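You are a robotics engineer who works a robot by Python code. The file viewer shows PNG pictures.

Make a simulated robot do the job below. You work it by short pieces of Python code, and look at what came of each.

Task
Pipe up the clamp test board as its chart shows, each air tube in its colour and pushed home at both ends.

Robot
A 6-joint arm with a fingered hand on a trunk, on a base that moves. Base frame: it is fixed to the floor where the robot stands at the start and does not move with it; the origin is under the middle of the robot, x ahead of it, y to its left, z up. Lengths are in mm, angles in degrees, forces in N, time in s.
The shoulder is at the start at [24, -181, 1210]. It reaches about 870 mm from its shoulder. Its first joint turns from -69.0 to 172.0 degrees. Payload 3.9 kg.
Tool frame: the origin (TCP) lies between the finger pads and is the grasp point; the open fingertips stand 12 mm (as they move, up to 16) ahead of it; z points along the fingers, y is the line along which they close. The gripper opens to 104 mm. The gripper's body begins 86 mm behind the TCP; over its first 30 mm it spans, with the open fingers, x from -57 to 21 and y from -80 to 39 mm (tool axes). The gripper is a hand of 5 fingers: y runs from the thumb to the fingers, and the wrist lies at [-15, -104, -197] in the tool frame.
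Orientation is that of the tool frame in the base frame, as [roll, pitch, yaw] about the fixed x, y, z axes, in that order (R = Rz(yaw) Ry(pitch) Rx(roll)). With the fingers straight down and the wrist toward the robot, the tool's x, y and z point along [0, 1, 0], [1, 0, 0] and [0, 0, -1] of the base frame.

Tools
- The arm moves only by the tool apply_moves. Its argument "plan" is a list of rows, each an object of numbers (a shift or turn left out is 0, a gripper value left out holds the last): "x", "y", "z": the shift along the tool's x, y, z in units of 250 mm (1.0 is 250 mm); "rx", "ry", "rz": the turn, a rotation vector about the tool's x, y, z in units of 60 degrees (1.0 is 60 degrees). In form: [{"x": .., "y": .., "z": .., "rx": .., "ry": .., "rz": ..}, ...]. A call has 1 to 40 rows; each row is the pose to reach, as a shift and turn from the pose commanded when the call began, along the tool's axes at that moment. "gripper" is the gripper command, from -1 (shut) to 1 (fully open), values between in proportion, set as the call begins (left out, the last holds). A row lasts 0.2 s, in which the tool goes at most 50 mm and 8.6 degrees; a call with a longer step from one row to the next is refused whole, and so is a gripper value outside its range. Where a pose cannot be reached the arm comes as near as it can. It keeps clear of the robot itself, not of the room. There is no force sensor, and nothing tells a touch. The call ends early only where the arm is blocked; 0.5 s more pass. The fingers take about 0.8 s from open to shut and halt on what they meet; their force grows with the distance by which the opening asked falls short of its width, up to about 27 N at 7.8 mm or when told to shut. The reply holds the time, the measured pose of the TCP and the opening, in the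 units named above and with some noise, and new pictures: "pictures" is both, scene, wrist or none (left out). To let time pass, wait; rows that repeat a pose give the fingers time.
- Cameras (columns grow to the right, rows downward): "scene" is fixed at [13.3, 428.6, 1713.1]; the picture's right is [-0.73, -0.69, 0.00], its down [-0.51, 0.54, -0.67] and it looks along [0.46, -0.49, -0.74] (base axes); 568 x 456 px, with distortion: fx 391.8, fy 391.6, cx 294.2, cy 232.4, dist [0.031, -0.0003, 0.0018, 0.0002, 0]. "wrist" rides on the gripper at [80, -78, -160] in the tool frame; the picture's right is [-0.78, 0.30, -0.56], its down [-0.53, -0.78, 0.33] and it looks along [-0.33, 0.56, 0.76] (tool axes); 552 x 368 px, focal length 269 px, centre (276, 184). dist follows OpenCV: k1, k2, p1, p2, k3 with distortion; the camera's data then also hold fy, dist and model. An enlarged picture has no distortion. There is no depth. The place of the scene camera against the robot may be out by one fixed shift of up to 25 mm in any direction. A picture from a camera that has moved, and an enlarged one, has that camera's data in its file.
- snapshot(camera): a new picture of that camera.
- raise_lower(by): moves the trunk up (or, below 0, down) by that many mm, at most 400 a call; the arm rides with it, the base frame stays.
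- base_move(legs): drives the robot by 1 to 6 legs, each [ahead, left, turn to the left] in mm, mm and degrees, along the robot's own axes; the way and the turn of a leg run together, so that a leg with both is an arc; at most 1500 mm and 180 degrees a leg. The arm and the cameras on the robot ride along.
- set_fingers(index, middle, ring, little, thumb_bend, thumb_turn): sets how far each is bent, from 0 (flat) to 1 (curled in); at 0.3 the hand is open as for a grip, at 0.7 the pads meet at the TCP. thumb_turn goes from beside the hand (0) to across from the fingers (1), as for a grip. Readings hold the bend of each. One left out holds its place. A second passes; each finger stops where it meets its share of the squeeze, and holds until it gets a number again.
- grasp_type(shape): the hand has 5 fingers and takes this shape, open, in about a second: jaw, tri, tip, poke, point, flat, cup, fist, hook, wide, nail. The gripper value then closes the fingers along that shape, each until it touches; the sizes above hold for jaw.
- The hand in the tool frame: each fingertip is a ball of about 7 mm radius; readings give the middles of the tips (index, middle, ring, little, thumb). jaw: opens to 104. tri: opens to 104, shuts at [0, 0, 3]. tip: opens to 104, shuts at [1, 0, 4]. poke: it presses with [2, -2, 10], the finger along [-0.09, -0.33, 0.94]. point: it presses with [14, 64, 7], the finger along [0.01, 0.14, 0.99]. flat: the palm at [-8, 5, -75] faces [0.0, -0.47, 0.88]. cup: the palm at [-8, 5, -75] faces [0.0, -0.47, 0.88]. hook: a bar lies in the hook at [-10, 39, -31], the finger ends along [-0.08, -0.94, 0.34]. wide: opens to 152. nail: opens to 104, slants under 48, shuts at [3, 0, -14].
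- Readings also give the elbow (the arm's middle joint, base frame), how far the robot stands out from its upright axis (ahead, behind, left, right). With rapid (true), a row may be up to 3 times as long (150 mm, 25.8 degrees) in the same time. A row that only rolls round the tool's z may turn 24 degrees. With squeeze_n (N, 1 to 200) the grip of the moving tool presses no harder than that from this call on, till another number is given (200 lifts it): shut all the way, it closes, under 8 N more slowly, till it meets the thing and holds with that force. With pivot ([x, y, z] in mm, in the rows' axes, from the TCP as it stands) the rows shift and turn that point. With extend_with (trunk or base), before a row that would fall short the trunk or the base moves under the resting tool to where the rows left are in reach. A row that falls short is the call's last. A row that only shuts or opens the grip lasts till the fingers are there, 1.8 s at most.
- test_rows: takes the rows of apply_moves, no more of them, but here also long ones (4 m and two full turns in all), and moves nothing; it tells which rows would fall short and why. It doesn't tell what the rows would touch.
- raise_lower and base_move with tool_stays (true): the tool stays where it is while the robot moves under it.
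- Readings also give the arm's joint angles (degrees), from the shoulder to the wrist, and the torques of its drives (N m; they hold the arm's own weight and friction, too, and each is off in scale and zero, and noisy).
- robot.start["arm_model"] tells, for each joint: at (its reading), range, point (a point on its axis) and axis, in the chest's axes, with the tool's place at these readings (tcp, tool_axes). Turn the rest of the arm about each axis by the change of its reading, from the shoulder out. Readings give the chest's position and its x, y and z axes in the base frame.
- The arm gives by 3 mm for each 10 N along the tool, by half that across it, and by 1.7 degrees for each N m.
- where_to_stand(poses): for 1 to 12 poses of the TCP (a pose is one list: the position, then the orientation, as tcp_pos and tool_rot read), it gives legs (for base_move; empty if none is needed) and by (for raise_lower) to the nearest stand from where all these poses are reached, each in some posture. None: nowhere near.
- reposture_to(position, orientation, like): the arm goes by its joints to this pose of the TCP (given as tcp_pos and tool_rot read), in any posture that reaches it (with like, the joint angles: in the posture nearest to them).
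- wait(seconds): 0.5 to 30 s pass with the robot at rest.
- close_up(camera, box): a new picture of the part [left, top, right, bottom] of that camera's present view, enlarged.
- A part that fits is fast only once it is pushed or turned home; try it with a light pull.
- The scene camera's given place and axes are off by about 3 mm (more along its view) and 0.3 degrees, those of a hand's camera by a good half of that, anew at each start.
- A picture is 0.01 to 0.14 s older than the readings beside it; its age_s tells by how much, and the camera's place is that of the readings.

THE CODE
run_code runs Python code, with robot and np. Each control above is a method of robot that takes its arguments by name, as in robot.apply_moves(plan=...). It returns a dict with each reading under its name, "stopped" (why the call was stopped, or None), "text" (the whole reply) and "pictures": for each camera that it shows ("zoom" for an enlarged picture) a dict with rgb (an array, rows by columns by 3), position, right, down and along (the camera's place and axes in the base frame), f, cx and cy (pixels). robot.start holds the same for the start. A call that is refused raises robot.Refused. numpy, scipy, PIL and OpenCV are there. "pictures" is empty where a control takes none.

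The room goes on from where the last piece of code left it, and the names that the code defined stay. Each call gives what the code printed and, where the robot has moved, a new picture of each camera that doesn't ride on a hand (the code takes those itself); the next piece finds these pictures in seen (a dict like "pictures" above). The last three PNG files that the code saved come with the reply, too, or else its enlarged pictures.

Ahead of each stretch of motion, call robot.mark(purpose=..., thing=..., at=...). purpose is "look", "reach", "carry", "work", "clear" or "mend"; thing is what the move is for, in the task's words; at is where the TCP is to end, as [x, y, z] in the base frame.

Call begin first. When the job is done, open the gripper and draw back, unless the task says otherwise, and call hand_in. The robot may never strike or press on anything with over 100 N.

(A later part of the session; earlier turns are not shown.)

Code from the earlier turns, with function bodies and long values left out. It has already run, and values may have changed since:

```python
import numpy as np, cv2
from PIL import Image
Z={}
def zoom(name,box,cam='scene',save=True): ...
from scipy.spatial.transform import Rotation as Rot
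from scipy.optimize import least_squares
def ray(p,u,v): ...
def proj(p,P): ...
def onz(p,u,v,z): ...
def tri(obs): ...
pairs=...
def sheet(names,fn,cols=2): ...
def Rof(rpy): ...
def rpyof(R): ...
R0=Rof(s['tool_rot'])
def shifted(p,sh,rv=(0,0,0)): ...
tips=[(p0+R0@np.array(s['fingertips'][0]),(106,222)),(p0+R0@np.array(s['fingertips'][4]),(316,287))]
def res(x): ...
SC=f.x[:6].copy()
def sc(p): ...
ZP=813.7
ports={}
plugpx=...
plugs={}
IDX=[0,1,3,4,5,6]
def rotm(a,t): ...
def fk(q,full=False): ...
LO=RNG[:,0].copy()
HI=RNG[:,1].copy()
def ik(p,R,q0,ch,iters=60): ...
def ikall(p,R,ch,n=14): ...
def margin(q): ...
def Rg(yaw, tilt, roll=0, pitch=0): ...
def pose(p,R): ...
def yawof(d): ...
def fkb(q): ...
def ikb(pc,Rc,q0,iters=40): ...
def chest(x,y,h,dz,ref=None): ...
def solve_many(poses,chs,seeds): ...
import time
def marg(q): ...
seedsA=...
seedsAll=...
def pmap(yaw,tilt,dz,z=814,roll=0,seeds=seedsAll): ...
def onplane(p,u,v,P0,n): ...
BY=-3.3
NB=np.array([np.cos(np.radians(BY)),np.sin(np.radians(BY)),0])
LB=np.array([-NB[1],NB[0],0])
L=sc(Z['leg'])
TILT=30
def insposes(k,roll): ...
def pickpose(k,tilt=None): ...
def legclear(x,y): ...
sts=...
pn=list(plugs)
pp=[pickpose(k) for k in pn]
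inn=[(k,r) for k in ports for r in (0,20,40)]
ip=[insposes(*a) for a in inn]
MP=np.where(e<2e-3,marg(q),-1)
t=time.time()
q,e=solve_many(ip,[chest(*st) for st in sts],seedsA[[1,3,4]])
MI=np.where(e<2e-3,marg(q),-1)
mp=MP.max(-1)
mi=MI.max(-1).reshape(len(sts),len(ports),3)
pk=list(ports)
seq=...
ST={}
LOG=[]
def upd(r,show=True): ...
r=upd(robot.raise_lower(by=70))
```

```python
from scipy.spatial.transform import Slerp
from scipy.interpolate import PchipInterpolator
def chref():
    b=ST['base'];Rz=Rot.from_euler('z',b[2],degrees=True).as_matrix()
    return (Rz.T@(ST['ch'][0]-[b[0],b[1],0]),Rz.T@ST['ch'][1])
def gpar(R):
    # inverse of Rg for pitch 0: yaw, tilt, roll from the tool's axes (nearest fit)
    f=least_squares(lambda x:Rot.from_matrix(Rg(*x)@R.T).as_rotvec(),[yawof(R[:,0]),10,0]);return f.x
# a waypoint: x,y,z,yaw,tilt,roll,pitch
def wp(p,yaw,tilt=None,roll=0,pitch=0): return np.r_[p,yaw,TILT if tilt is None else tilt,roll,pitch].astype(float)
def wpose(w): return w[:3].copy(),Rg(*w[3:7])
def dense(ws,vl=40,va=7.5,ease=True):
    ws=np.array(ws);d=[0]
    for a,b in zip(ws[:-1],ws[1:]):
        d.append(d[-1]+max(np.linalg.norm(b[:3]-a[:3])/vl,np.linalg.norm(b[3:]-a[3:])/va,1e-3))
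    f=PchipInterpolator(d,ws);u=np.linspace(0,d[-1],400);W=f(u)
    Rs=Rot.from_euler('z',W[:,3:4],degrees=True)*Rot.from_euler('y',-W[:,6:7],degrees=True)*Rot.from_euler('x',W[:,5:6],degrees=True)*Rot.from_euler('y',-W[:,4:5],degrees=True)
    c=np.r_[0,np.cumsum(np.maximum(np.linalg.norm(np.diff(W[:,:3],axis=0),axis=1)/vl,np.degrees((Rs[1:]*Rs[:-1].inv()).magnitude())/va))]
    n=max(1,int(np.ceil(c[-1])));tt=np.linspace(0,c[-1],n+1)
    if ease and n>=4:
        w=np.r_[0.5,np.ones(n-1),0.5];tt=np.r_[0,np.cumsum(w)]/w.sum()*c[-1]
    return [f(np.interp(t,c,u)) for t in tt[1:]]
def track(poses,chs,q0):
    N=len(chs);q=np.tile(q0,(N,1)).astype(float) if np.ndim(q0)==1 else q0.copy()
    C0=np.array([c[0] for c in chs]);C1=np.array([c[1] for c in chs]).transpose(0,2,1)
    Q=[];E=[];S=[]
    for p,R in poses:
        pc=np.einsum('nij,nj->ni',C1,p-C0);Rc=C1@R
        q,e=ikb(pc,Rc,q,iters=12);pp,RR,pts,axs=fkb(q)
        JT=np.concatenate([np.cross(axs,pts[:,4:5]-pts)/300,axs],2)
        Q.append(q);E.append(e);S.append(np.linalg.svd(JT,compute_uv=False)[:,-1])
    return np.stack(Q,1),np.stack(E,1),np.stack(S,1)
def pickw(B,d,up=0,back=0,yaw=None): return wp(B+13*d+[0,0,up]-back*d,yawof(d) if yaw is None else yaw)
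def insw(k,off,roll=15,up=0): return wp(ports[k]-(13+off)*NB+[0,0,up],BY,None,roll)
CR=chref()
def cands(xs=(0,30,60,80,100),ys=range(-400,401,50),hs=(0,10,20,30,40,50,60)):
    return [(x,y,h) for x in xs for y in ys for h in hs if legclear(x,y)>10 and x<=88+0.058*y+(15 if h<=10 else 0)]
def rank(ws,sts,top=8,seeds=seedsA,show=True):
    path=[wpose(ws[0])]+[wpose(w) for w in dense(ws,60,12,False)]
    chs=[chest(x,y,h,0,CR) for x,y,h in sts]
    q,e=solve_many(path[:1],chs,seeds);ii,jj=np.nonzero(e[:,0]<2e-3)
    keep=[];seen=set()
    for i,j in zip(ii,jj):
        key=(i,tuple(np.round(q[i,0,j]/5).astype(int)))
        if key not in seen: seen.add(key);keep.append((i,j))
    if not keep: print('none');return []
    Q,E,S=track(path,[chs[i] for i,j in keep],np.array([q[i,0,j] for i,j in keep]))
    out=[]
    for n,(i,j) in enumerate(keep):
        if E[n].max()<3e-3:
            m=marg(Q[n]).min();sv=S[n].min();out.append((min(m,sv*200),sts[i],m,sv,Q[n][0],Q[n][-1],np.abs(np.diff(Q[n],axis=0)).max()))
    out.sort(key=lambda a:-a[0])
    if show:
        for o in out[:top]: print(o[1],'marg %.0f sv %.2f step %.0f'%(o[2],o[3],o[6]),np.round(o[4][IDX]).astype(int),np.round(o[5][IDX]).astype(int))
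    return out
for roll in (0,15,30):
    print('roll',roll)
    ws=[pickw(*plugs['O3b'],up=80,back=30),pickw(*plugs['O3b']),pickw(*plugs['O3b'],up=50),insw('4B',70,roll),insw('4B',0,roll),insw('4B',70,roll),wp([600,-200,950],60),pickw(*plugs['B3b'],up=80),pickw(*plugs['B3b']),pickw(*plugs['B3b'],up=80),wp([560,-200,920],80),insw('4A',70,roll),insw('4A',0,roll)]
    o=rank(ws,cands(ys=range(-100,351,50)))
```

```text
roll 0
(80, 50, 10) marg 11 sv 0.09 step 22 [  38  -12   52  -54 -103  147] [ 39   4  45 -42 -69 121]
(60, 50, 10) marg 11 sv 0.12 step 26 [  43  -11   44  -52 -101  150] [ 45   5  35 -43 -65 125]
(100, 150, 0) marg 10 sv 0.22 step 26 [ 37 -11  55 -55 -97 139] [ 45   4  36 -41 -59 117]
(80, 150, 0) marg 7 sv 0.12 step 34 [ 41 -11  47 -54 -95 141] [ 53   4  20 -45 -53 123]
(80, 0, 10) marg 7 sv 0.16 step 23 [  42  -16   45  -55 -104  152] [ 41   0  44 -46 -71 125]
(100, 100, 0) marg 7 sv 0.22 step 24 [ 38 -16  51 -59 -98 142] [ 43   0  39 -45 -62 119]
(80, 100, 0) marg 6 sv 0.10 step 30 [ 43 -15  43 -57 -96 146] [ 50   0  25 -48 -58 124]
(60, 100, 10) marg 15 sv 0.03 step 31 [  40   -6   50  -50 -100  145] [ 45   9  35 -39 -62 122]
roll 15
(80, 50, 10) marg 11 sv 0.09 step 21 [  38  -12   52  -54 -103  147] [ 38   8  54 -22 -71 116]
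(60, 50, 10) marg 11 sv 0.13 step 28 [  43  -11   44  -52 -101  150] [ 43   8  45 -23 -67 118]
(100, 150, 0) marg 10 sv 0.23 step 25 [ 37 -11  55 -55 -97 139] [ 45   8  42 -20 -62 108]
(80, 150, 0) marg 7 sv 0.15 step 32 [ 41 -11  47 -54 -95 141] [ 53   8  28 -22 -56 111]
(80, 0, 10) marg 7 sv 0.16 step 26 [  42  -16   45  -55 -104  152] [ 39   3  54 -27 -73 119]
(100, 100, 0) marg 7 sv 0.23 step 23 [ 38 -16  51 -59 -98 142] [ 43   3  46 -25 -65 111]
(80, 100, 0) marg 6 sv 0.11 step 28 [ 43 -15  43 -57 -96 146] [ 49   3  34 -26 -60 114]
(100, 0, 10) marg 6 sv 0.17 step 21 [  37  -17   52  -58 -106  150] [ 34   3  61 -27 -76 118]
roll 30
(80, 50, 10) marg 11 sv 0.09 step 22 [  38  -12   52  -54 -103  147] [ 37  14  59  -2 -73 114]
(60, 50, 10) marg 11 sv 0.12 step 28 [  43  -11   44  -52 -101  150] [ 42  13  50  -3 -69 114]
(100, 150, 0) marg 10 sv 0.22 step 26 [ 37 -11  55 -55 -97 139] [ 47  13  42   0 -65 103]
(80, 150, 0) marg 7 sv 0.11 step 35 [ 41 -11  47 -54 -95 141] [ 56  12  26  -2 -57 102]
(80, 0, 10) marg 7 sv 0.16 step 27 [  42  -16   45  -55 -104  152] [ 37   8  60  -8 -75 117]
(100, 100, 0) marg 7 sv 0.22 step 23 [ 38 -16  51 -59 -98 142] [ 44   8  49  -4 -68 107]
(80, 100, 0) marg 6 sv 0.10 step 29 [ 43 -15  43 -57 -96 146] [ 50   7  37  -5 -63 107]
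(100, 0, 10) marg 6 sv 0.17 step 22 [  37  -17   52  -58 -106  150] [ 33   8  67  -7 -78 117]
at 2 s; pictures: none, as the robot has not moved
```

```python
def sim(ws,st=None,q0=None,verbose=False):
    ch=ST['ch'] if st is None else chest(*st,0,CR)
    D=dense(ws);Q,E,S=track([wpose(w) for w in D],[ch],ST['q'] if q0 is None else q0)
    if verbose:
        for w,q,e,s_ in zip(D,Q[0],E[0],S[0]): print(np.round(w).astype(int),np.round(q[IDX]).astype(int),'%.3f %.2f'%(e,s_))
    print('rows',len(D),'marg %.0f sv %.2f err %.3f'%(marg(Q[0]).min(),S[0].min(),E[0].max()),'end',np.round(Q[0][-1][IDX]).astype(int))
    return Q[0][-1]
st=(85,100,10)
Rz=Rot.from_euler('z',st[2],degrees=True).as_matrix();pp=Rz@ST['p']+[st[0],st[1],0]
w0=wp(pp,100,0);print(w0)
q=sim([w0,wp([560,-260,1080],40,20),pickw(*plugs['O3b'],up=80,back=30),pickw(*plugs['O3b'])],st,verbose=True)
q=sim([pickw(*plugs['O3b']),pickw(*plugs['O3b'],up=50),insw('4B',70),insw('4B',0)],st,q)
q=sim([insw('4B',0),insw('4B',70),wp([560,-200,930],60),pickw(*plugs['B3b'],up=80),pickw(*plugs['B3b'])],st,q,True)
```

```text
[ 508.7 -417.1 1356.2  100.     0.     0.     0. ]
[ 511 -408 1339   97    1    0    0] [  55   86   94   87 -108    7] 0.023 0.03
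[ 515 -390 1305   91    4    0    0] [  49   83  105   83 -103   24] 0.254 0.05
[ 519 -371 1271   84    7    0    0] [  44   80  113   80 -101   38] 0.338 0.06
[ 525 -352 1237   78    9    0    0] [  39   78  120   77 -101   51] 0.394 0.06
[ 531 -334 1203   71   12    0    0] [  33   75  126   73 -100   63] 0.434 0.06
[ 537 -316 1172   64   14    0    0] [  26   72  131   69 -100   72] 0.463 0.06
[ 543 -298 1142   57   16    0    0] [  18   70  134   64 -100   82] 0.480 0.05
[ 550 -282 1114   50   18    0    0] [  9  70 136  56 -97  91] 0.451 0.04
[ 557 -265 1088   42   20    0    0] [  0  70 136  43 -93 100] 0.291 0.02
[ 565 -250 1066   35   21    0    0] [ -3  64 135  31 -95 105] 0.133 0.03
[ 572 -236 1049   28   22    0    0] [   5   44  131   12 -105   94] 0.000 0.14
[ 579 -222 1035   21   23    0    0] [  11   27  125   -7 -109   85] 0.000 0.27
[ 586 -208 1022   14   24    0    0] [  15   17  120  -20 -108   83] 0.000 0.38
[ 593 -195 1011    6   25    0    0] [  17    9  115  -31 -107   86] 0.000 0.47
[ 601 -182 1000   -1   26    0    0] [  19    4  109  -39 -105   91] 0.000 0.55
[ 609 -169  988   -8   27    0    0] [  21   -1  102  -46 -105   98] 0.000 0.61
[ 618 -157  976  -16   28    0    0] [  24   -3   95  -50 -105  107] 0.000 0.59
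[ 628 -144  960  -23   29    0    0] [  27   -6   86  -53 -106  117] 0.000 0.55
[ 642 -132  939  -30   29    0    0] [  30   -7   75  -54 -106  128] 0.000 0.50
[ 659 -124  905  -35   30    0    0] [  34   -7   62  -52 -104  140] 0.000 0.43
[ 672 -126  868  -35   30    0    0] [ 36  -6  52 -50 -99 146] 0.000 0.36
[ 683 -135  832  -35   30    0    0] [ 39  -4  40 -48 -93 152] 0.000 0.28
[ 688 -141  814  -35   30    0    0] [ 42  -4  32 -47 -89 156] 0.000 0.22
rows 23 marg 6 sv 0.02 err 0.480 end [ 42  -4  32 -47 -89 156]
rows 9 marg 19 sv 0.27 err 0.000 end [ 37  18  53 -12 -68 111]
[ 744 -275  861   -3   30   15    0] [ 32  19  61 -11 -71 112] 0.000 0.35
[ 704 -273  861   -3   30   15    0] [ 23  20  75  -9 -77 113] 0.000 0.42
[ 666 -266  865   -1   30   14    0] [ 15  22  87  -7 -80 113] 0.000 0.47
[ 641 -256  876    6   30   12    0] [  8  24  96  -5 -81 108] 0.000 0.49
[ 627 -247  886   13   30   10    0] [  4  26 102  -3 -80 104] 0.000 0.48
[ 615 -239  895   20   30    8    0] [  0  28 107  -1 -78  99] 0.000 0.45
[ 605 -231  904   27   30    6    0] [ -3  31 112   2 -75  96] 0.000 0.40
[ 596 -224  913   34   30    4    0] [ -7  35 115   6 -71  93] 0.000 0.35
[ 587 -217  920   42   30    2    0] [-12  41 118   9 -66  91] 0.000 0.29
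[ 577 -210  926   49   30    1    0] [-17  47 121  13 -60  91] 0.000 0.22
[ 566 -203  929   56   30    0    0] [-24  57 122  16 -51  94] 0.000 0.14
[ 553 -197  930   64   30    0    0] [-37  74 121   9 -35 112] 0.000 0.01
[ 540 -191  930   71   30    0    0] [-37  74 121  17 -29  99] 0.079 0.02
[ 528 -186  929   78   30    0    0] [-47  86 116   0 -14 120] 0.123 0.01
[ 516 -181  929   86   30    0    0] [-46  84 113  -1  -9 115] 0.077 0.00
[ 504 -176  928   93   30    0    0] [-49  91 102 -40   3 154] 0.207 0.02
[ 492 -172  927  101   30    0    0] [-48  91 102 -40   8 151] 0.189 0.03
[ 480 -167  926  108   30    0    0] [-45  88 101 -40  16 144] 0.156 0.03
[ 469 -163  925  115   30    0    0] [-42  86 101 -38  24 135] 0.097 0.03
[ 457 -158  923  123   30    0    0] [-41  85 100 -36  32 126] 0.028 0.03
[ 446 -154  921  130   30    0    0] [-42  86 100 -34  37 120] 0.000 0.04
[ 434 -150  919  137   30    0    0] [-49  94 101 -21  37 106] 0.000 0.10
[ 423 -146  915  145   30    0    0] [-53 100 101 -15  39  96] 0.000 0.14
[ 412 -142  911  152   30    0    0] [-57 106 101 -10  41  89] 0.000 0.17
[ 401 -138  904  160   30    0    0] [-61 111 101  -7  43  81] 0.000 0.20
[ 396 -136  873  163   30    0    0] [-66 118 100   5  41  68] 0.100 0.23
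[ 396 -136  833  163   30    0    0] [-66 123  99  18  40  57] 0.359 0.24
[ 396 -136  814  163   30    0    0] [-66 125  98  23  40  52] 0.475 0.25
rows 28 marg 0 sv 0.00 err 0.475 end [-66 125  98  23  40  52]
at 2 s; pictures: none, as the robot has not moved
```

```python
def jinfo(Q):
    Q=np.atleast_2d(Q);pp,RR,pts,axs=fkb(Q)
    JT=np.concatenate([np.cross(axs,pts[:,4:5]-pts)/300,axs],2)
    return np.sign(np.linalg.det(JT))*np.linalg.svd(JT,compute_uv=False)[:,-1]
rs=np.random.default_rng(1);seedsR=np.vstack([seedsAll,LO+(HI-LO)*(0.1+0.8*rs.random((25,7)))])
def allsol(w,ch=None):
    q,e=solve_many([wpose(w)],[ch or ST['ch']],seedsR);out=[]
    for qq,ee in zip(q[0,0],e[0,0]):
        if ee<1.5e-3 and not any(np.abs(qq-x).max()<4 for x in out): out.append(qq)
    return out
def showsol(w,ch=None,name=''):
    o=allsol(w,ch);print(name,[(np.round(q[IDX]).astype(int).tolist(),round(float(jinfo(q)[0]),2)) for q in o]);return o
print('now',jinfo(ST['q']))
ch=chest(85,100,10,0,CR)
showsol(pickw(*plugs['O3b']),ch,'O3b');showsol(insw('4B',0),ch,'4B');showsol(pickw(*plugs['B3b']),ch,'B3b');showsol(pickw(*plugs['B3b'],up=80),ch,'B3b up');showsol(insw('4A',70),ch,'4A');
for st in [(85,50,10),(60,0,20),(40,-50,20),(0,-50,20),(0,-100,30)]:
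    ch=chest(*st,0,CR);showsol(pickw(*plugs['B3b']),ch,str(st)+'B3b');showsol(insw('4A',0),ch,'   4A');
```

```text
now [0.1]
O3b [([42, -4, 32, -47, -89, 156], -0.22), ([39, 5, 54, 138, 97, -42], 0.26)]
4B [([37, 18, 53, -12, -68, 111], -0.3)]
B3b [([-8, 44, 102, 89, -89, -44], -0.37), ([-5, 42, 77, -92, 90, 112], 0.43)]
B3b up [([-11, 60, 114, 103, -80, -36], -0.25), ([-64, 115, 101, -3, 43, 76], -0.22), ([-7, 52, 89, -82, 89, 123], 0.35), ([-64, 137, 97, -158, -47, -108], 0.28)]
4A [([22, 15, 79, -14, -80, 114], -0.45)]
(85, 50, 10)B3b [([-6, 35, 107, 81, -93, -39], -0.4), ([-3, 36, 82, -98, 91, 118], 0.48)]
   4A [([37, 9, 56, -22, -72, 116], -0.34)]
(60, 0, 20)B3b [([-13, 41, 110, 85, -79, -33], -0.36), ([-10, 41, 85, -91, 80, 124], 0.46)]
   4A [([34, 14, 59, -19, -77, 122], -0.35)]
(40, -50, 20)B3b [([-5, 29, 108, 74, -88, -30], -0.43), ([-2, 33, 84, -101, 84, 128], 0.51)]
   4A [([40, 9, 49, -25, -74, 126], -0.3)]
(0, -50, 20)B3b [([3, 27, 100, 73, -92, -33], -0.44), ([5, 31, 75, -103, 87, 125], 0.48)]
   4A [([54, 9, 22, -28, -62, 130], -0.12), ([52, 20, 35, 164, 68, -64], 0.17)]
(0, -100, 30)B3b [([-6, 34, 107, 77, -79, -25], -0.42), ([-4, 36, 82, -96, 76, 132], 0.49)]
   4A [([43, 15, 42, -22, -73, 132], -0.24)]
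at 2 s; pictures: none, as the robot has not moved
```

```python
def goto_base(x,y,h,**kw):
    b=ST['base'];dh=h-b[2];d=np.array([x-b[0],y-b[1]])
    # a leg's way and turn run together: it is an arc, so solve for the leg that ends at the goal
    a=np.radians(dh);c,s_=np.cos(np.radians(b[2])),np.sin(np.radians(b[2]));dl=np.array([c*d[0]+s_*d[1],-s_*d[0]+c*d[1]])
    if ARC and abs(a)>1e-3:
        V=np.array([[np.sin(a),-(1-np.cos(a))],[1-np.cos(a),np.sin(a)]])/a;dl=np.linalg.solve(V,dl)
    print('leg',dl,dh)
    return upd(robot.base_move(legs=[[float(dl[0]),float(dl[1]),float(dh)]],**kw))
ARC=True
def wsnap(name,save=True,scale=2):
    r=robot.snapshot(camera='wrist');p=r['pictures']['wrist'];p['tp']=ST['p'].copy();p['tR']=ST['R'].copy();Z[name]=p
    if save: Image.fromarray(p['rgb']).resize((552*scale,368*scale),Image.LANCZOS).save(name+'.png')
    return p
robot.mark(purpose='reach',thing='orange air tube plug for 4B',at=[688,-141,815])
r=goto_base(82,100,10);print(r['stands out'])
wsnap('w2');
```

```text
leg [89.9 91.5] 9.9
t 4.3 stop None tcp [503.4, -417.2, 1355.8] [179.9, -0.2, 100.0] open 98.3 idx [0.4, 58.2, 2.5] thumb [0.0, -60.1, 2.2] 
  q [38.2, 104.7, 0.0, 90.2, 104.5, -90.3, 0.2] base [73.3, 98.0, 9.8] chest [53.6, 90.4, 1282.1]
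[395.0, 311.0, 284.0, 645.0]
at 4 s; pictures: scene, w2.png
```

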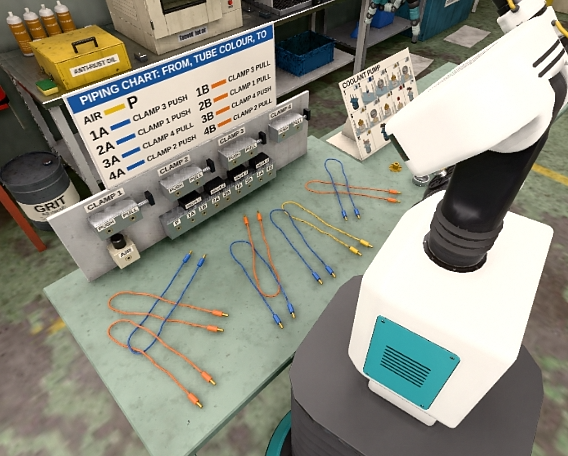

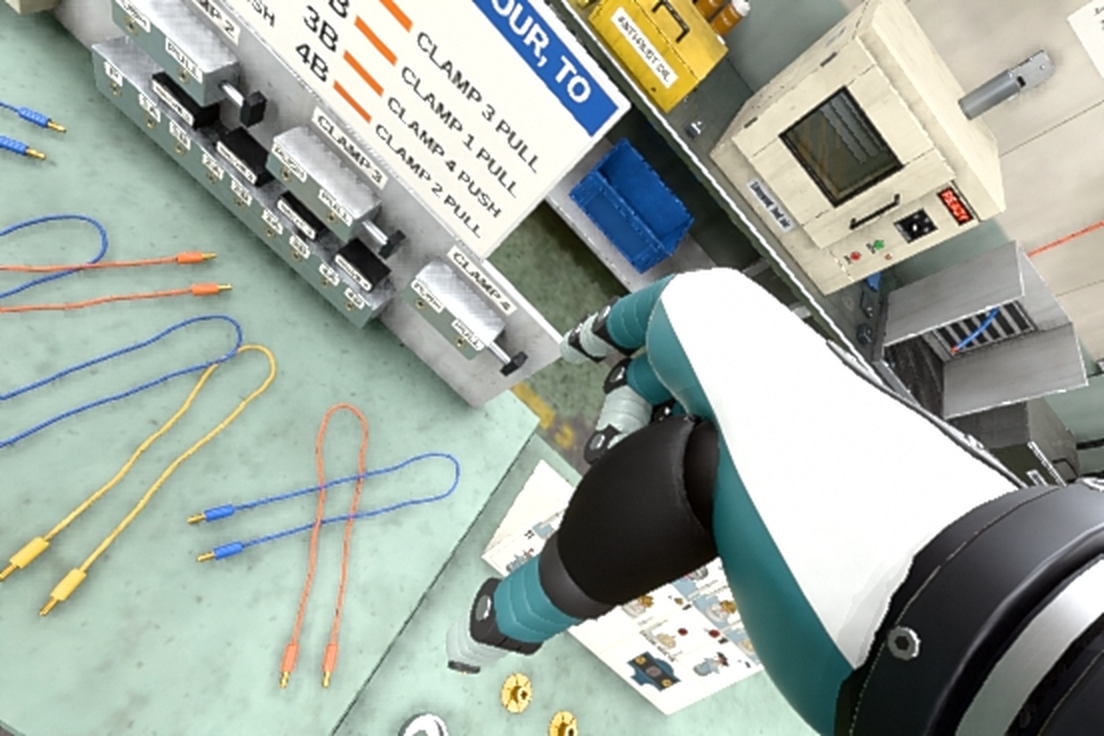

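```python
def czoom(cam,ref,P,half=None):
    # enlarged picture (6x) about a 3D point
    u=proj(ref,P);W,H=(552,368) if cam=='wrist' else (568,456)
    hw,hh=(W/12,H/12) if half is None else (half,half*H/W)
    l=float(np.clip(u[0]-hw,0,W-2*hw));t=float(np.clip(u[1]-hh,0,H-2*hh))
    z=robot.close_up(camera=cam,box=[l,t,l+2*hw,t+2*hh])['pictures']['zoom']
    if cam=='wrist': z['tp']=ST['p'].copy();z['tR']=ST['R'].copy()
    return z
def rectify(z,P,ax1,ax2,half=14,res=0.125):
    g=np.arange(-half,half+1e-6,res);A,B=np.meshgrid(g,g)
    X=np.array(P)+A[...,None]*ax1+B[...,None]*ax2-z['position']
    u=z['cx']+z['f']*(X@z['right'])/(X@z['along']);v=z['cy']+z['f']*(X@z['down'])/(X@z['along'])
    return cv2.remap(z['rgb'],u.astype(np.float32),v.astype(np.float32),cv2.INTER_CUBIC),g
UP=np.array([0,0,1.])
ims=[]
for k in ['2B','4B','C3push','C4pull']:
    z=sc(czoom('scene',sc(Z['s0']),ports[k]));ims.append(rectify(z,ports[k],-LB,-UP)[0])
ims2=[]
for k in ['2B','4B','C3push','C4pull']:
    z=czoom('wrist',Z['w2'],ports[k]);ims2.append(rectify(z,ports[k],-LB,-UP)[0]);print(z['position'],z['right'].round(4).tolist(),z['f'],z['cx'],z['cy'])
Image.fromarray(np.vstack([np.hstack(ims),np.hstack(ims2)])).save('ports.png')
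```

```text
[ 412.9 -350.8 1515.7] [0.4257, -0.7144, 0.5554] 1610.8 1208.0 662.3
[ 412.9 -350.8 1515.7] [0.4257, -0.7144, 0.5554] 1610.8 877.7 356.0
[ 412.9 -350.8 1515.7] [0.4257, -0.7144, 0.5554] 1612.6 1066.2 747.7
[ 412.9 -350.8 1515.7] [0.4257, -0.7144, 0.5554] 1612.6 546.0 248.5
at 4 s; pictures: ports.png
```

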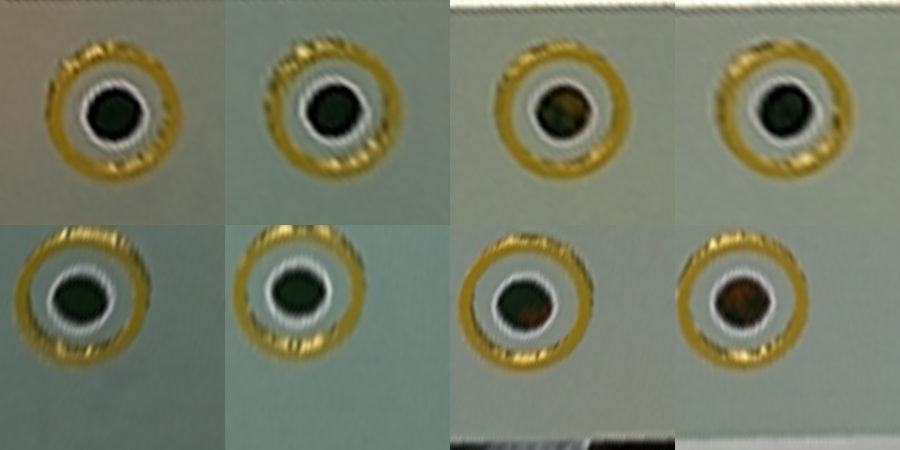

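```python
def find_port(z,P,half=20,dbg=None):
    im,g=rectify(z,P,-LB,-UP,half,0.2);f=im.astype(np.float32)
    gray=f.mean(2);yel=(f[...,0]+f[...,1])/2-f[...,2]
    t=np.arange(-45,46)*0.2;rr=np.hypot(*np.meshgrid(t,t))
    T1=((rr>6.3)&(rr<8)).astype(np.float32);T2=-(rr<2.9).astype(np.float32)+0.5*((rr>3.4)&(rr<4.3))
    m=cv2.matchTemplate(yel,T1,cv2.TM_CCOEFF_NORMED)+cv2.matchTemplate(gray,T2.astype(np.float32),cv2.TM_CCOEFF_NORMED)
    _,sco,_,(i,j)=cv2.minMaxLoc(m);a,b=g[i+45],g[j+45]
    A,B=np.meshgrid(g,g)
    for it in range(3):
        r_=np.hypot(A-a,B-b);lo=np.median(gray[r_<2]);hi=np.median(gray[(r_>4.6)&(r_<5.6)])
        w=np.clip((lo+0.75*(hi-lo)-gray)/(0.4*(hi-lo)+1e-6),0,1)*(r_<4.6)
        if w.sum()<1: return None,0,im
        a,b=(A*w).sum()/w.sum(),(B*w).sum()/w.sum()
    dia=2*np.sqrt(w.sum()*0.04/np.pi)
    if not 5<dia<8: sco*=0.5
    cv2.drawMarker(im,(int(round((a+half)/0.2)),int(round((b+half)/0.2))),(255,0,0),cv2.MARKER_CROSS,9,1)
    return np.array(P)-a*LB-b*UP,sco,im
CAMK=('position','right','down','along')
def camxy(z,P):
    d=np.array(P)-z['position'];return np.array([d@z['right'],d@z['down']])/(d@z['along'])
OBS=[] # (port, camera kind, raw camera pose, xy, view id, stand id, tool pose)
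WC=np.zeros(6);STAND=[1];SOFF={0:np.zeros(3),1:np.zeros(3)}
def wc(p,x=None):
    x=WC if x is None else x
    return shifted(p,p['tR']@x[:3],p['tR']@x[3:6])
def look_ports(cam,ref,vid,keys=None,fn=None,thr=1.05,stand=None):
    cor=sc if cam=='scene' else wc;ims=[];out={}
    W,H=(552,368) if cam=='wrist' else (568,456)
    for k in keys or ports:
        c=cor(ref);u=proj(c,ports[k]);d=ports[k]-c['position']
        if d@c['along']<0 or not(8<u[0]<W-8 and 8<u[1]<H-8) or d@NB/np.linalg.norm(d)<0.15: continue
        z=czoom(cam,c,ports[k]);zc=cor(z);P,sco,im=find_port(zc,ports[k])
        ok=P is not None and sco>thr
        cv2.putText(im,'%s %.2f'%(k,sco),(2,14),0,0.5,(0,0,255) if ok else (255,0,0),1);ims.append(im)
        if ok:
            OBS.append(dict(k=k,cam=cam,z={a:z[a] for a in CAMK+(('tR',) if cam=='wrist' else ())},xy=camxy(zc,P),vid=vid,stand=STAND[0] if stand is None else stand));out[k]=P
    if fn and ims:
        while len(ims)%6: ims.append(ims[0]*0)
        Image.fromarray(np.vstack([np.hstack(ims[i:i+6]) for i in range(0,len(ims),6)])).save(fn)
    return out
o=look_ports('scene',Z['s0'],'s',fn='ps.png')
o=look_ports('wrist',Z['w2'],'w2',fn='pw.png')
Z['wa']['tR']=R0;Z['wb']['tR']=R0
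for k,n in [('3A','wa'),('3B','wa'),('4A','wa'),('4B','wb'),('C4push','wb'),('C4pull','wb')]:
    P,sco,im=find_port(Z[n],ports[k]);print(k,sco,P-ports[k])
    OBS.append(dict(k=k,cam='wrist',z={a:Z[n][a] for a in CAMK+('tR',)},xy=camxy(Z[n],P),vid='w0',stand=0))
```

```text
3A 1.5490808486938477 [ 0.2  2.9 -0. ]
3B 1.6054644584655762 [ 0.2  2.8 -0.4]
4A 1.5911654233932495 [ 0.2  3.  -1.1]
4B 1.614195466041565 [0.1 2.4 0. ]
C4push 1.5688214302062988 [ 0.1  2.5 -0.4]
C4pull 1.6407175064086914 [0.1 2.3 0.1]
at 4 s; pictures: ps.png, pw.png
```

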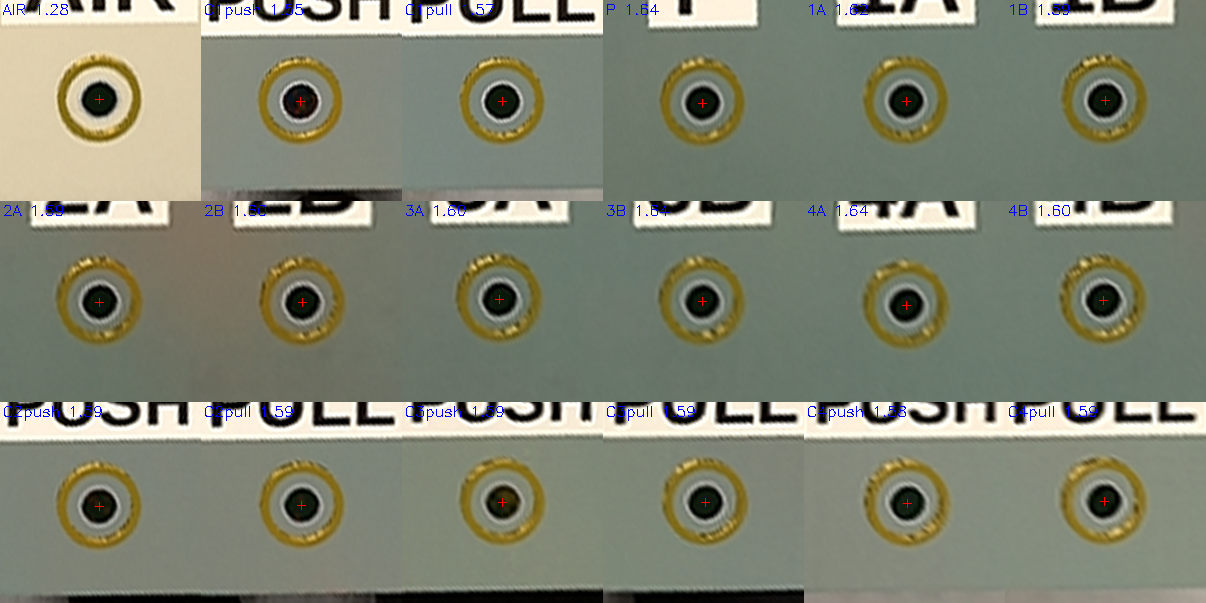

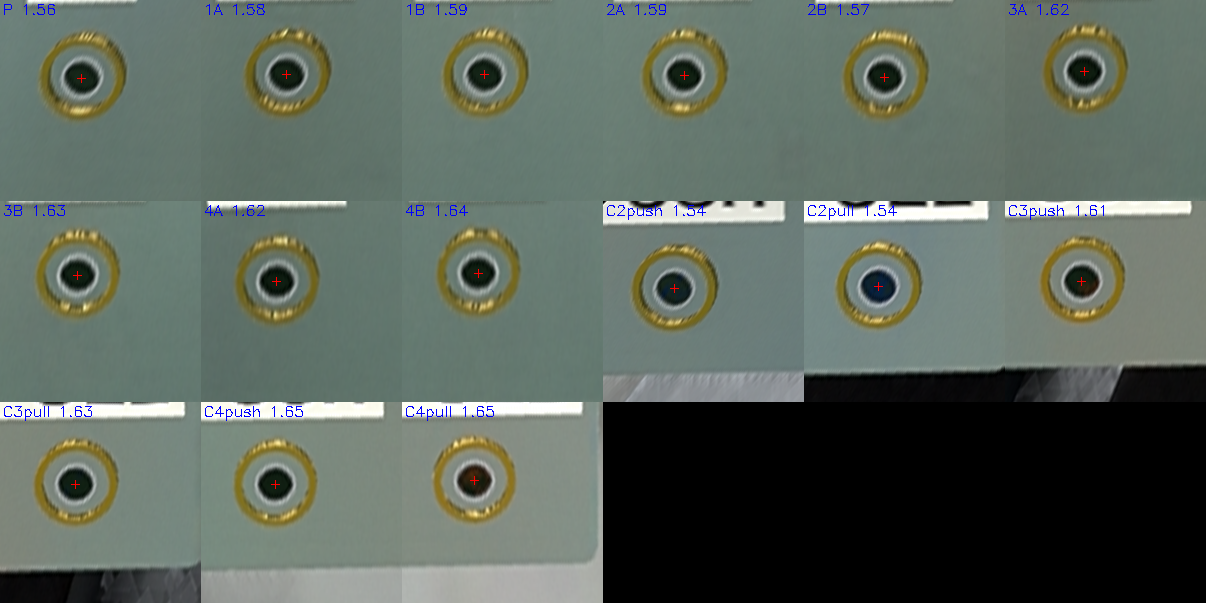

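```python
PK=list(ports);TOP={k:k.startswith('C') for k in PK}
BP=dict(x0=788.5,yaw=BY,zl=861.2,zh=979.,lat={k:float(ports[k]@LB) for k in PK},dair=0,dtop=0)
def portpos(k,x0,yaw,zl,zh,lat,dair=0,dtop=0):
    n=np.array([np.cos(np.radians(yaw)),np.sin(np.radians(yaw)),0]);l=np.array([-n[1],n[0],0])
    return n*(x0+(dair if k=='AIR' else dtop if TOP[k] else 0))+l*lat+UP*(zh if TOP[k] else zl)
def bundle(show=True,sig_st=(1.5,0.1)):
    global SC,WC,BY,NB,LB,VOFF
    vids=sorted({o['vid'] for o in OBS if o['cam']=='wrist'});stds=sorted({o['stand'] for o in OBS if o['cam']=='wrist'})
    nv,ns=len(vids),len(stds)
    ki=np.array([PK.index(o['k']) for o in OBS]);isw=np.array([o['cam']=='wrist' for o in OBS])
    vi=np.array([vids.index(o['vid']) if o['cam']=='wrist' else 0 for o in OBS]);si=np.array([stds.index(o['stand']) if o['cam']=='wrist' else 0 for o in OBS])
    Cp=np.array([o['z']['position'] for o in OBS]);Cr=np.array([[o['z'][a] for a in CAMK[1:]] for o in OBS]);TR=np.array([o['z'].get('tR',np.eye(3)) for o in OBS]);XY=np.array([o['xy'] for o in OBS])
    def un(x): return x[:6],x[6:12],x[12:18],x[18:36],x[36:36+6*nv].reshape(nv,6),x[36+6*nv:].reshape(ns,3)
    def rr(x):
        s_,w_,b,lat,v,st=un(x)
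        P=np.array([portpos(k,b[0],b[1],b[2],b[3],lat[i],b[4],b[5]) for i,k in enumerate(PK)])[ki]
        sh=np.where(isw[:,None],TR@w_[:3]+v[vi,:3],s_[:3]);rv=np.where(isw[:,None],TR@w_[3:]+v[vi,3:],s_[3:])
        a=np.radians(st[si,2])*isw;c0=Cp-[600,0,0]
        sh=sh+np.c_[st[si,0]*isw-a*c0[:,1],st[si,1]*isw+a*c0[:,0],0*a];rv=rv+np.c_[0*a,0*a,np.degrees(a)]
        d=Rot.from_rotvec(np.radians(rv)).inv().apply(P-Cp-sh);c=np.einsum('nij,nj->ni',Cr,d)
        e=(c[:,:2]/c[:,2:]-XY)*c[:,2:]
        sig=0.1+c[:,2:]*0.00012
        out=[(e/sig).ravel(),s_[:3]/15,s_[3:]/0.3,w_[:3]/1.5,w_[3:]/0.2,b[4:]/1.0,(v/[.25,.25,.25,.06,.06,.06]).ravel(),(st/[sig_st[0],sig_st[0],sig_st[1]]).ravel(),st[0]/0.01]
        for P_,uv in tips: out.append((proj(shifted(HAND0,s_[:3],s_[3:]),P_)-uv)/2)
        rr.e=e
        return np.concatenate(out)
    x0=np.r_[SC,WC,BP['x0'],BP['yaw'],BP['zl'],BP['zh'],BP['dair'],BP['dtop'],[BP['lat'][k] for k in PK],np.zeros(6*nv+3*ns)]
    f=least_squares(rr,x0,loss='soft_l1',f_scale=2,x_scale='jac');rr(f.x)
    s_,w_,b,lat,v,st=un(f.x);SC=s_.copy();WC=w_.copy()
    BP.update(x0=b[0],yaw=b[1],zl=b[2],zh=b[3],dair=b[4],dtop=b[5],lat=dict(zip(PK,lat)))
    BY=b[1];NB=np.array([np.cos(np.radians(BY)),np.sin(np.radians(BY)),0]);LB=np.array([-NB[1],NB[0],0])
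    for i,k in enumerate(PK): ports[k]=portpos(k,b[0],b[1],b[2],b[3],lat[i],b[4],b[5])
    for i,k in enumerate(stds): SOFF[k]=st[i].copy()
    VOFF=dict(zip(vids,v))
    if show:
        sd=np.sqrt(np.diag(np.linalg.inv(f.jac.T@f.jac)))
        print('SC',np.round(SC,2).tolist(),'WC',np.round(WC,2).tolist(),'sd',np.round(sd[6:12],2).tolist());print('board',np.round(b,2).tolist(),'sd',np.round(sd[12:18],2).tolist())
        print('stands',{k:np.round(SOFF[k],2).tolist() for k in stds[-4:]},'rms',np.sqrt((rr.e**2).mean()).round(3),'max',np.abs(rr.e).max().round(2))
        if show>1: print('lat',np.round(lat,1).tolist());print({k:np.round(VOFF[k],2).tolist() for k in vids})
HAND0=Z['hand']
bundle(2)
```

```text
SC [0.5, -3.36, -7.95, 0.03, 0.13, 0.01] WC [-0.6, -0.53, -2.25, 0.08, -0.01, -0.01] sd [1.5, 1.27, 1.28, 0.14, 0.1, 0.16]
board [792.33, -2.52, 855.97, 975.59, -0.08, 0.11] sd [3.98, 0.16, 3.76, 3.02, 0.35, 0.38]
stands {0: [0.0, 0.0, -0.0], 1: [-0.92, -1.21, 0.02]} rms 0.038 max 0.11
lat [281.5, 293.3, 229.5, 122.0, 73.2, 31.3, -16.5, -58.3, -106.1, -148.0, -195.8, -237.6, 93.9, 30.2, -105.3, -169.1, -304.5, -368.2]
{'w0': [0.01, 0.01, -0.0, 0.0, -0.01, -0.01], 'w2': [-0.02, -0.03, 0.05, -0.0, 0.01, 0.01]}
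at 4 s; pictures: none, as the robot has not moved
```

```python
for n in('wa','wb','wc'): Z[n]['tR']=R0
def replugs(show=True):
    global ZP
    zs=[]
    for k,v in pairs.items():
        if k[0] in 'ob':
            P,e=tri([(sc(Z[v[0][0]]),*v[0][1:]),(wc(Z[v[1][0]]),*v[1][1:])]);zs.append(P[2])
    print(np.round(zs,1));return np.mean(zs)
ZP=replugs()
def setplugs():
    for k,(n,a,b) in plugpx.items():
        A=onz(sc(Z[n]),*a,ZP);B=onz(sc(Z[n]),*b,ZP);d=A-B;d/=np.linalg.norm(d)
        plugs[k]=((A+B)/2-21*d,d)
setplugs();print(plugs['O3b'],plugs['O3a'])
CR=chref()
def toworld(Q,ch=None):
    ch=ch or ST['ch'];pp,RR,pts,axs=fkb(np.atleast_2d(Q));return pp@ch[1].T+ch[0],ch[1]@RR,pts@ch[1].T+ch[0]
wv=pickw(*plugs['O3b'],up=130,back=70)
o=showsol(wv);qg=[q for q in o if q[5]<0 and jinfo(q)[0]<0][0]
Q=ST['q']+np.linspace(0,1,11)[:,None]*(qg-ST['q']);P,R,pts=toworld(Q)
for p,Rr,q,pt in zip(P,R,Q,pts): print(p,'cam',p+Rr@[80,-78,-160],'wrist',pt[4],'elbow',pt[2])
print(wv)
```

```text
[807.8 808.  807.5 806.4 807.4 808. ]
(array([ 682.5, -128.3,  807.5]), array([ 0.8, -0.6, -0. ])) (array([701.2, -88.9, 807.5]), array([ 0.9, -0.5, -0. ]))
 [([34, -11, 68, -56, -109, 136], -0.46)]
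[ 501.5 -410.7 1360.4] cam [ 410.8 -344.8 1520.1] wrist [ 401.1 -442.9 1557.6] elbow [ 152.6 -395.8 1367.5]
[ 542.1 -434.7 1301.8] cam [ 477.8 -363.1 1471.6] wrist [ 443.2 -458.2 1501.1] elbow [ 193.9 -399.  1315.2]
[ 579.9 -444.7 1237.4] cam [ 543.2 -373.8 1415.5] wrist [ 484.8 -458.2 1439.4] elbow [ 232.5 -389.1 1261.7]
[ 613.  -440.6 1170.2] cam [ 602.8 -375.3 1353.8] wrist [ 524.1 -442.  1375.5] elbow [ 266.8 -366.6 1209.1]
[ 639.4 -422.6 1103.7] cam [ 652.7 -365.5 1289.9] wrist [ 559.4 -409.2 1312.2] elbow [ 295.4 -332.2 1159.6]
[ 657.9 -391.5 1042. ] cam [ 690.1 -342.8 1228.2] wrist [ 589.1 -360.6 1252.6] elbow [ 317.4 -287.5 1115.2]
[ 668.1 -348.7  989.4] cam [ 713.5 -305.9 1174.2] wrist [ 611.6 -297.3 1199.6] elbow [ 331.9 -234.2 1077.9]
[ 670.1 -295.9  949.6] cam [ 722.9 -254.5 1132.9] wrist [ 625.5 -221.4 1155.8] elbow [ 338.4 -174.4 1049.1]
[ 664.7 -234.8  926.3] cam [ 718.8 -189.4 1108.2] wrist [ 629.7 -135.3 1123.6] elbow [ 336.9 -110.6 1030.3]
[ 653.1 -167.4  921.8] cam [ 701.9 -112.1 1102.5] wrist [ 623.1  -42.2 1104.8] elbow [ 327.6  -45.2 1022.2]
[635.9 -95.4 937.5] cam [ 672.2  -25.6 1116.1] wrist [ 605.1   54.2 1100.9] elbow [ 311.    19.2 1025.2]
[635.9 -95.4 937.5 -35.3  30.    0.    0. ]
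at 4 s; pictures: none, as the robot has not moved
```

```python
p,R=wpose(wv)
r=upd(robot.reposture_to(position=p.tolist(),orientation=rpyof(R).tolist(),like=qg.tolist()))
wsnap('w3');o=look_ports('wrist',Z['w3'],'w3',fn='pw.png');bundle(2)
```

```text
t 10.6 stop None tcp [635.6, -94.7, 936.2] [-180.0, -29.8, -35.4] open 98.3 idx [0.4, 58.2, 2.5] thumb [0.0, -60.1, 2.2] 
  q [33.5, -10.9, 0.0, 68.8, -56.7, -109.6, 136.1] base [73.2, 97.9, 9.8] chest [54.9, 93.9, 1282.0]
SC [-1.78, -0.33, -8.0, -0.01, 0.06, 0.06] WC [0.04, -1.87, -2.91, -0.01, -0.09, -0.04] sd [0.83, 0.67, 1.08, 0.07, 0.05, 0.13]
board [793.61, -2.42, 854.78, 974.79, -0.07, -0.12] sd [1.52, 0.14, 1.51, 1.34, 0.35, 0.15]
stands {0: [0.0, -0.0, -0.0], 1: [-0.62, -0.6, 0.06]} rms 0.04 max 0.13
lat [282.9, 294.8, 230.9, 123.0, 74.0, 32.0, -16.0, -57.9, -105.9, -147.9, -195.9, -237.8, 94.9, 31.0, -104.9, -168.9, -304.8, -368.8]
{'w0': [0.0, -0.02, -0.02, 0.01, -0.01, -0.03], 'w2': [-0.03, -0.02, 0.05, 0.01, 0.0, 0.0], 'w3': [0.02, 0.0, 0.04, 0.01, 0.03, 0.03]}
at 11 s; pictures: scene, w3.png, pw.png
```

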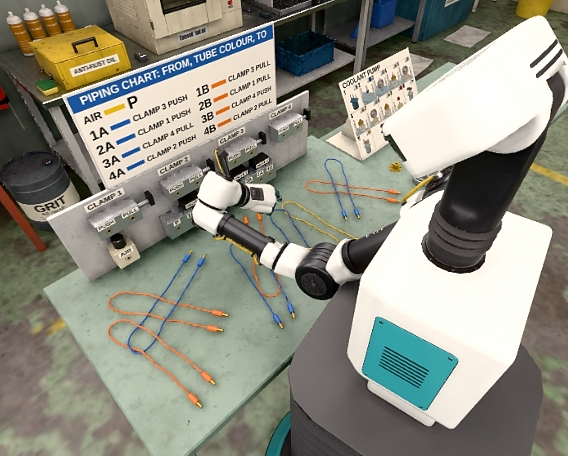

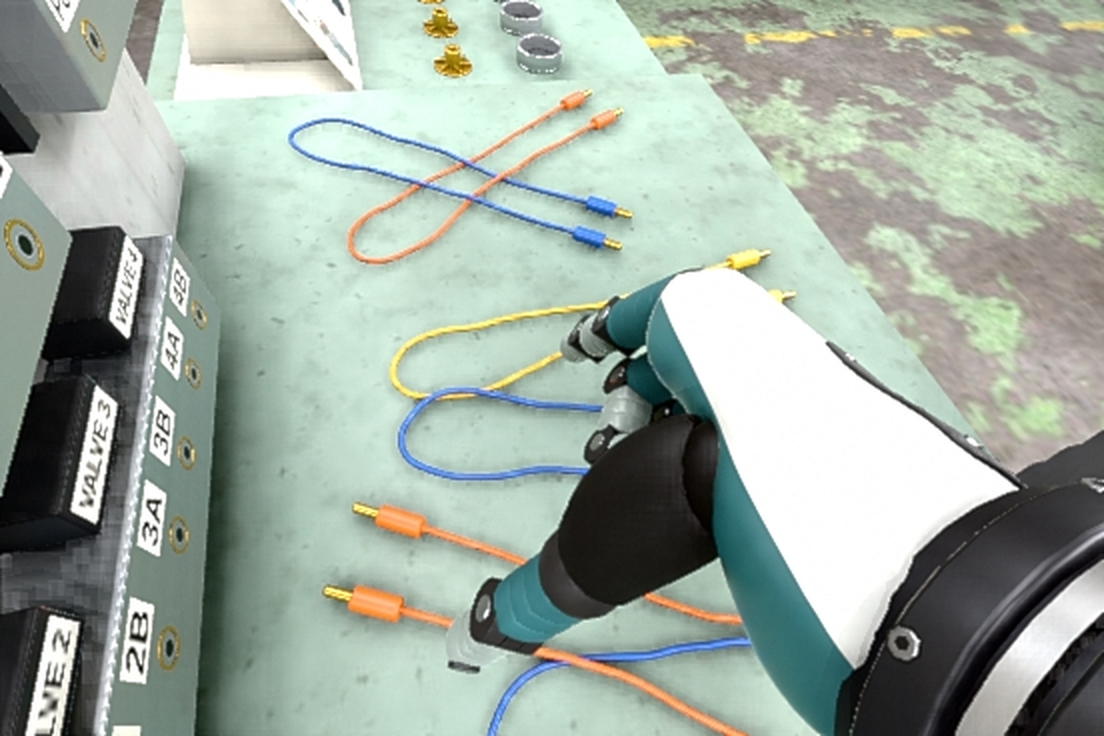

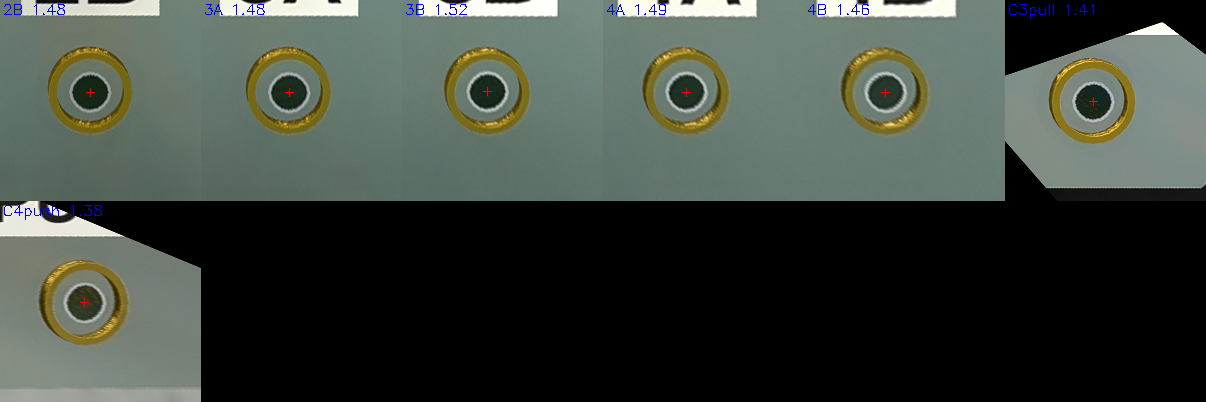

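```python
ZP=replugs();setplugs();print(plugs['O3b'],plugs['O3a'])
B,d=plugs['O3b'];z=czoom('wrist',wc(Z['w3']),B+20*d,half=40);Z['pl']=z;Image.fromarray(z['rgb']).resize((1104,736),Image.BICUBIC).save('pl.png')
z=czoom('scene',sc(Z['s0']),ST['p']+[0,30,120],half=60);Image.fromarray(z['rgb']).resize((1136,906),Image.BICUBIC).save('hand.png')
```

```text
[806.3 806.6 805.9 804.7 805.8 806.4]
(array([ 683.9, -127.1,  806. ]), array([ 0.8, -0.6,  0. ])) (array([702.6, -87.5, 806. ]), array([ 0.9, -0.5,  0. ]))
at 11 s; pictures: pl.png, hand.png
```

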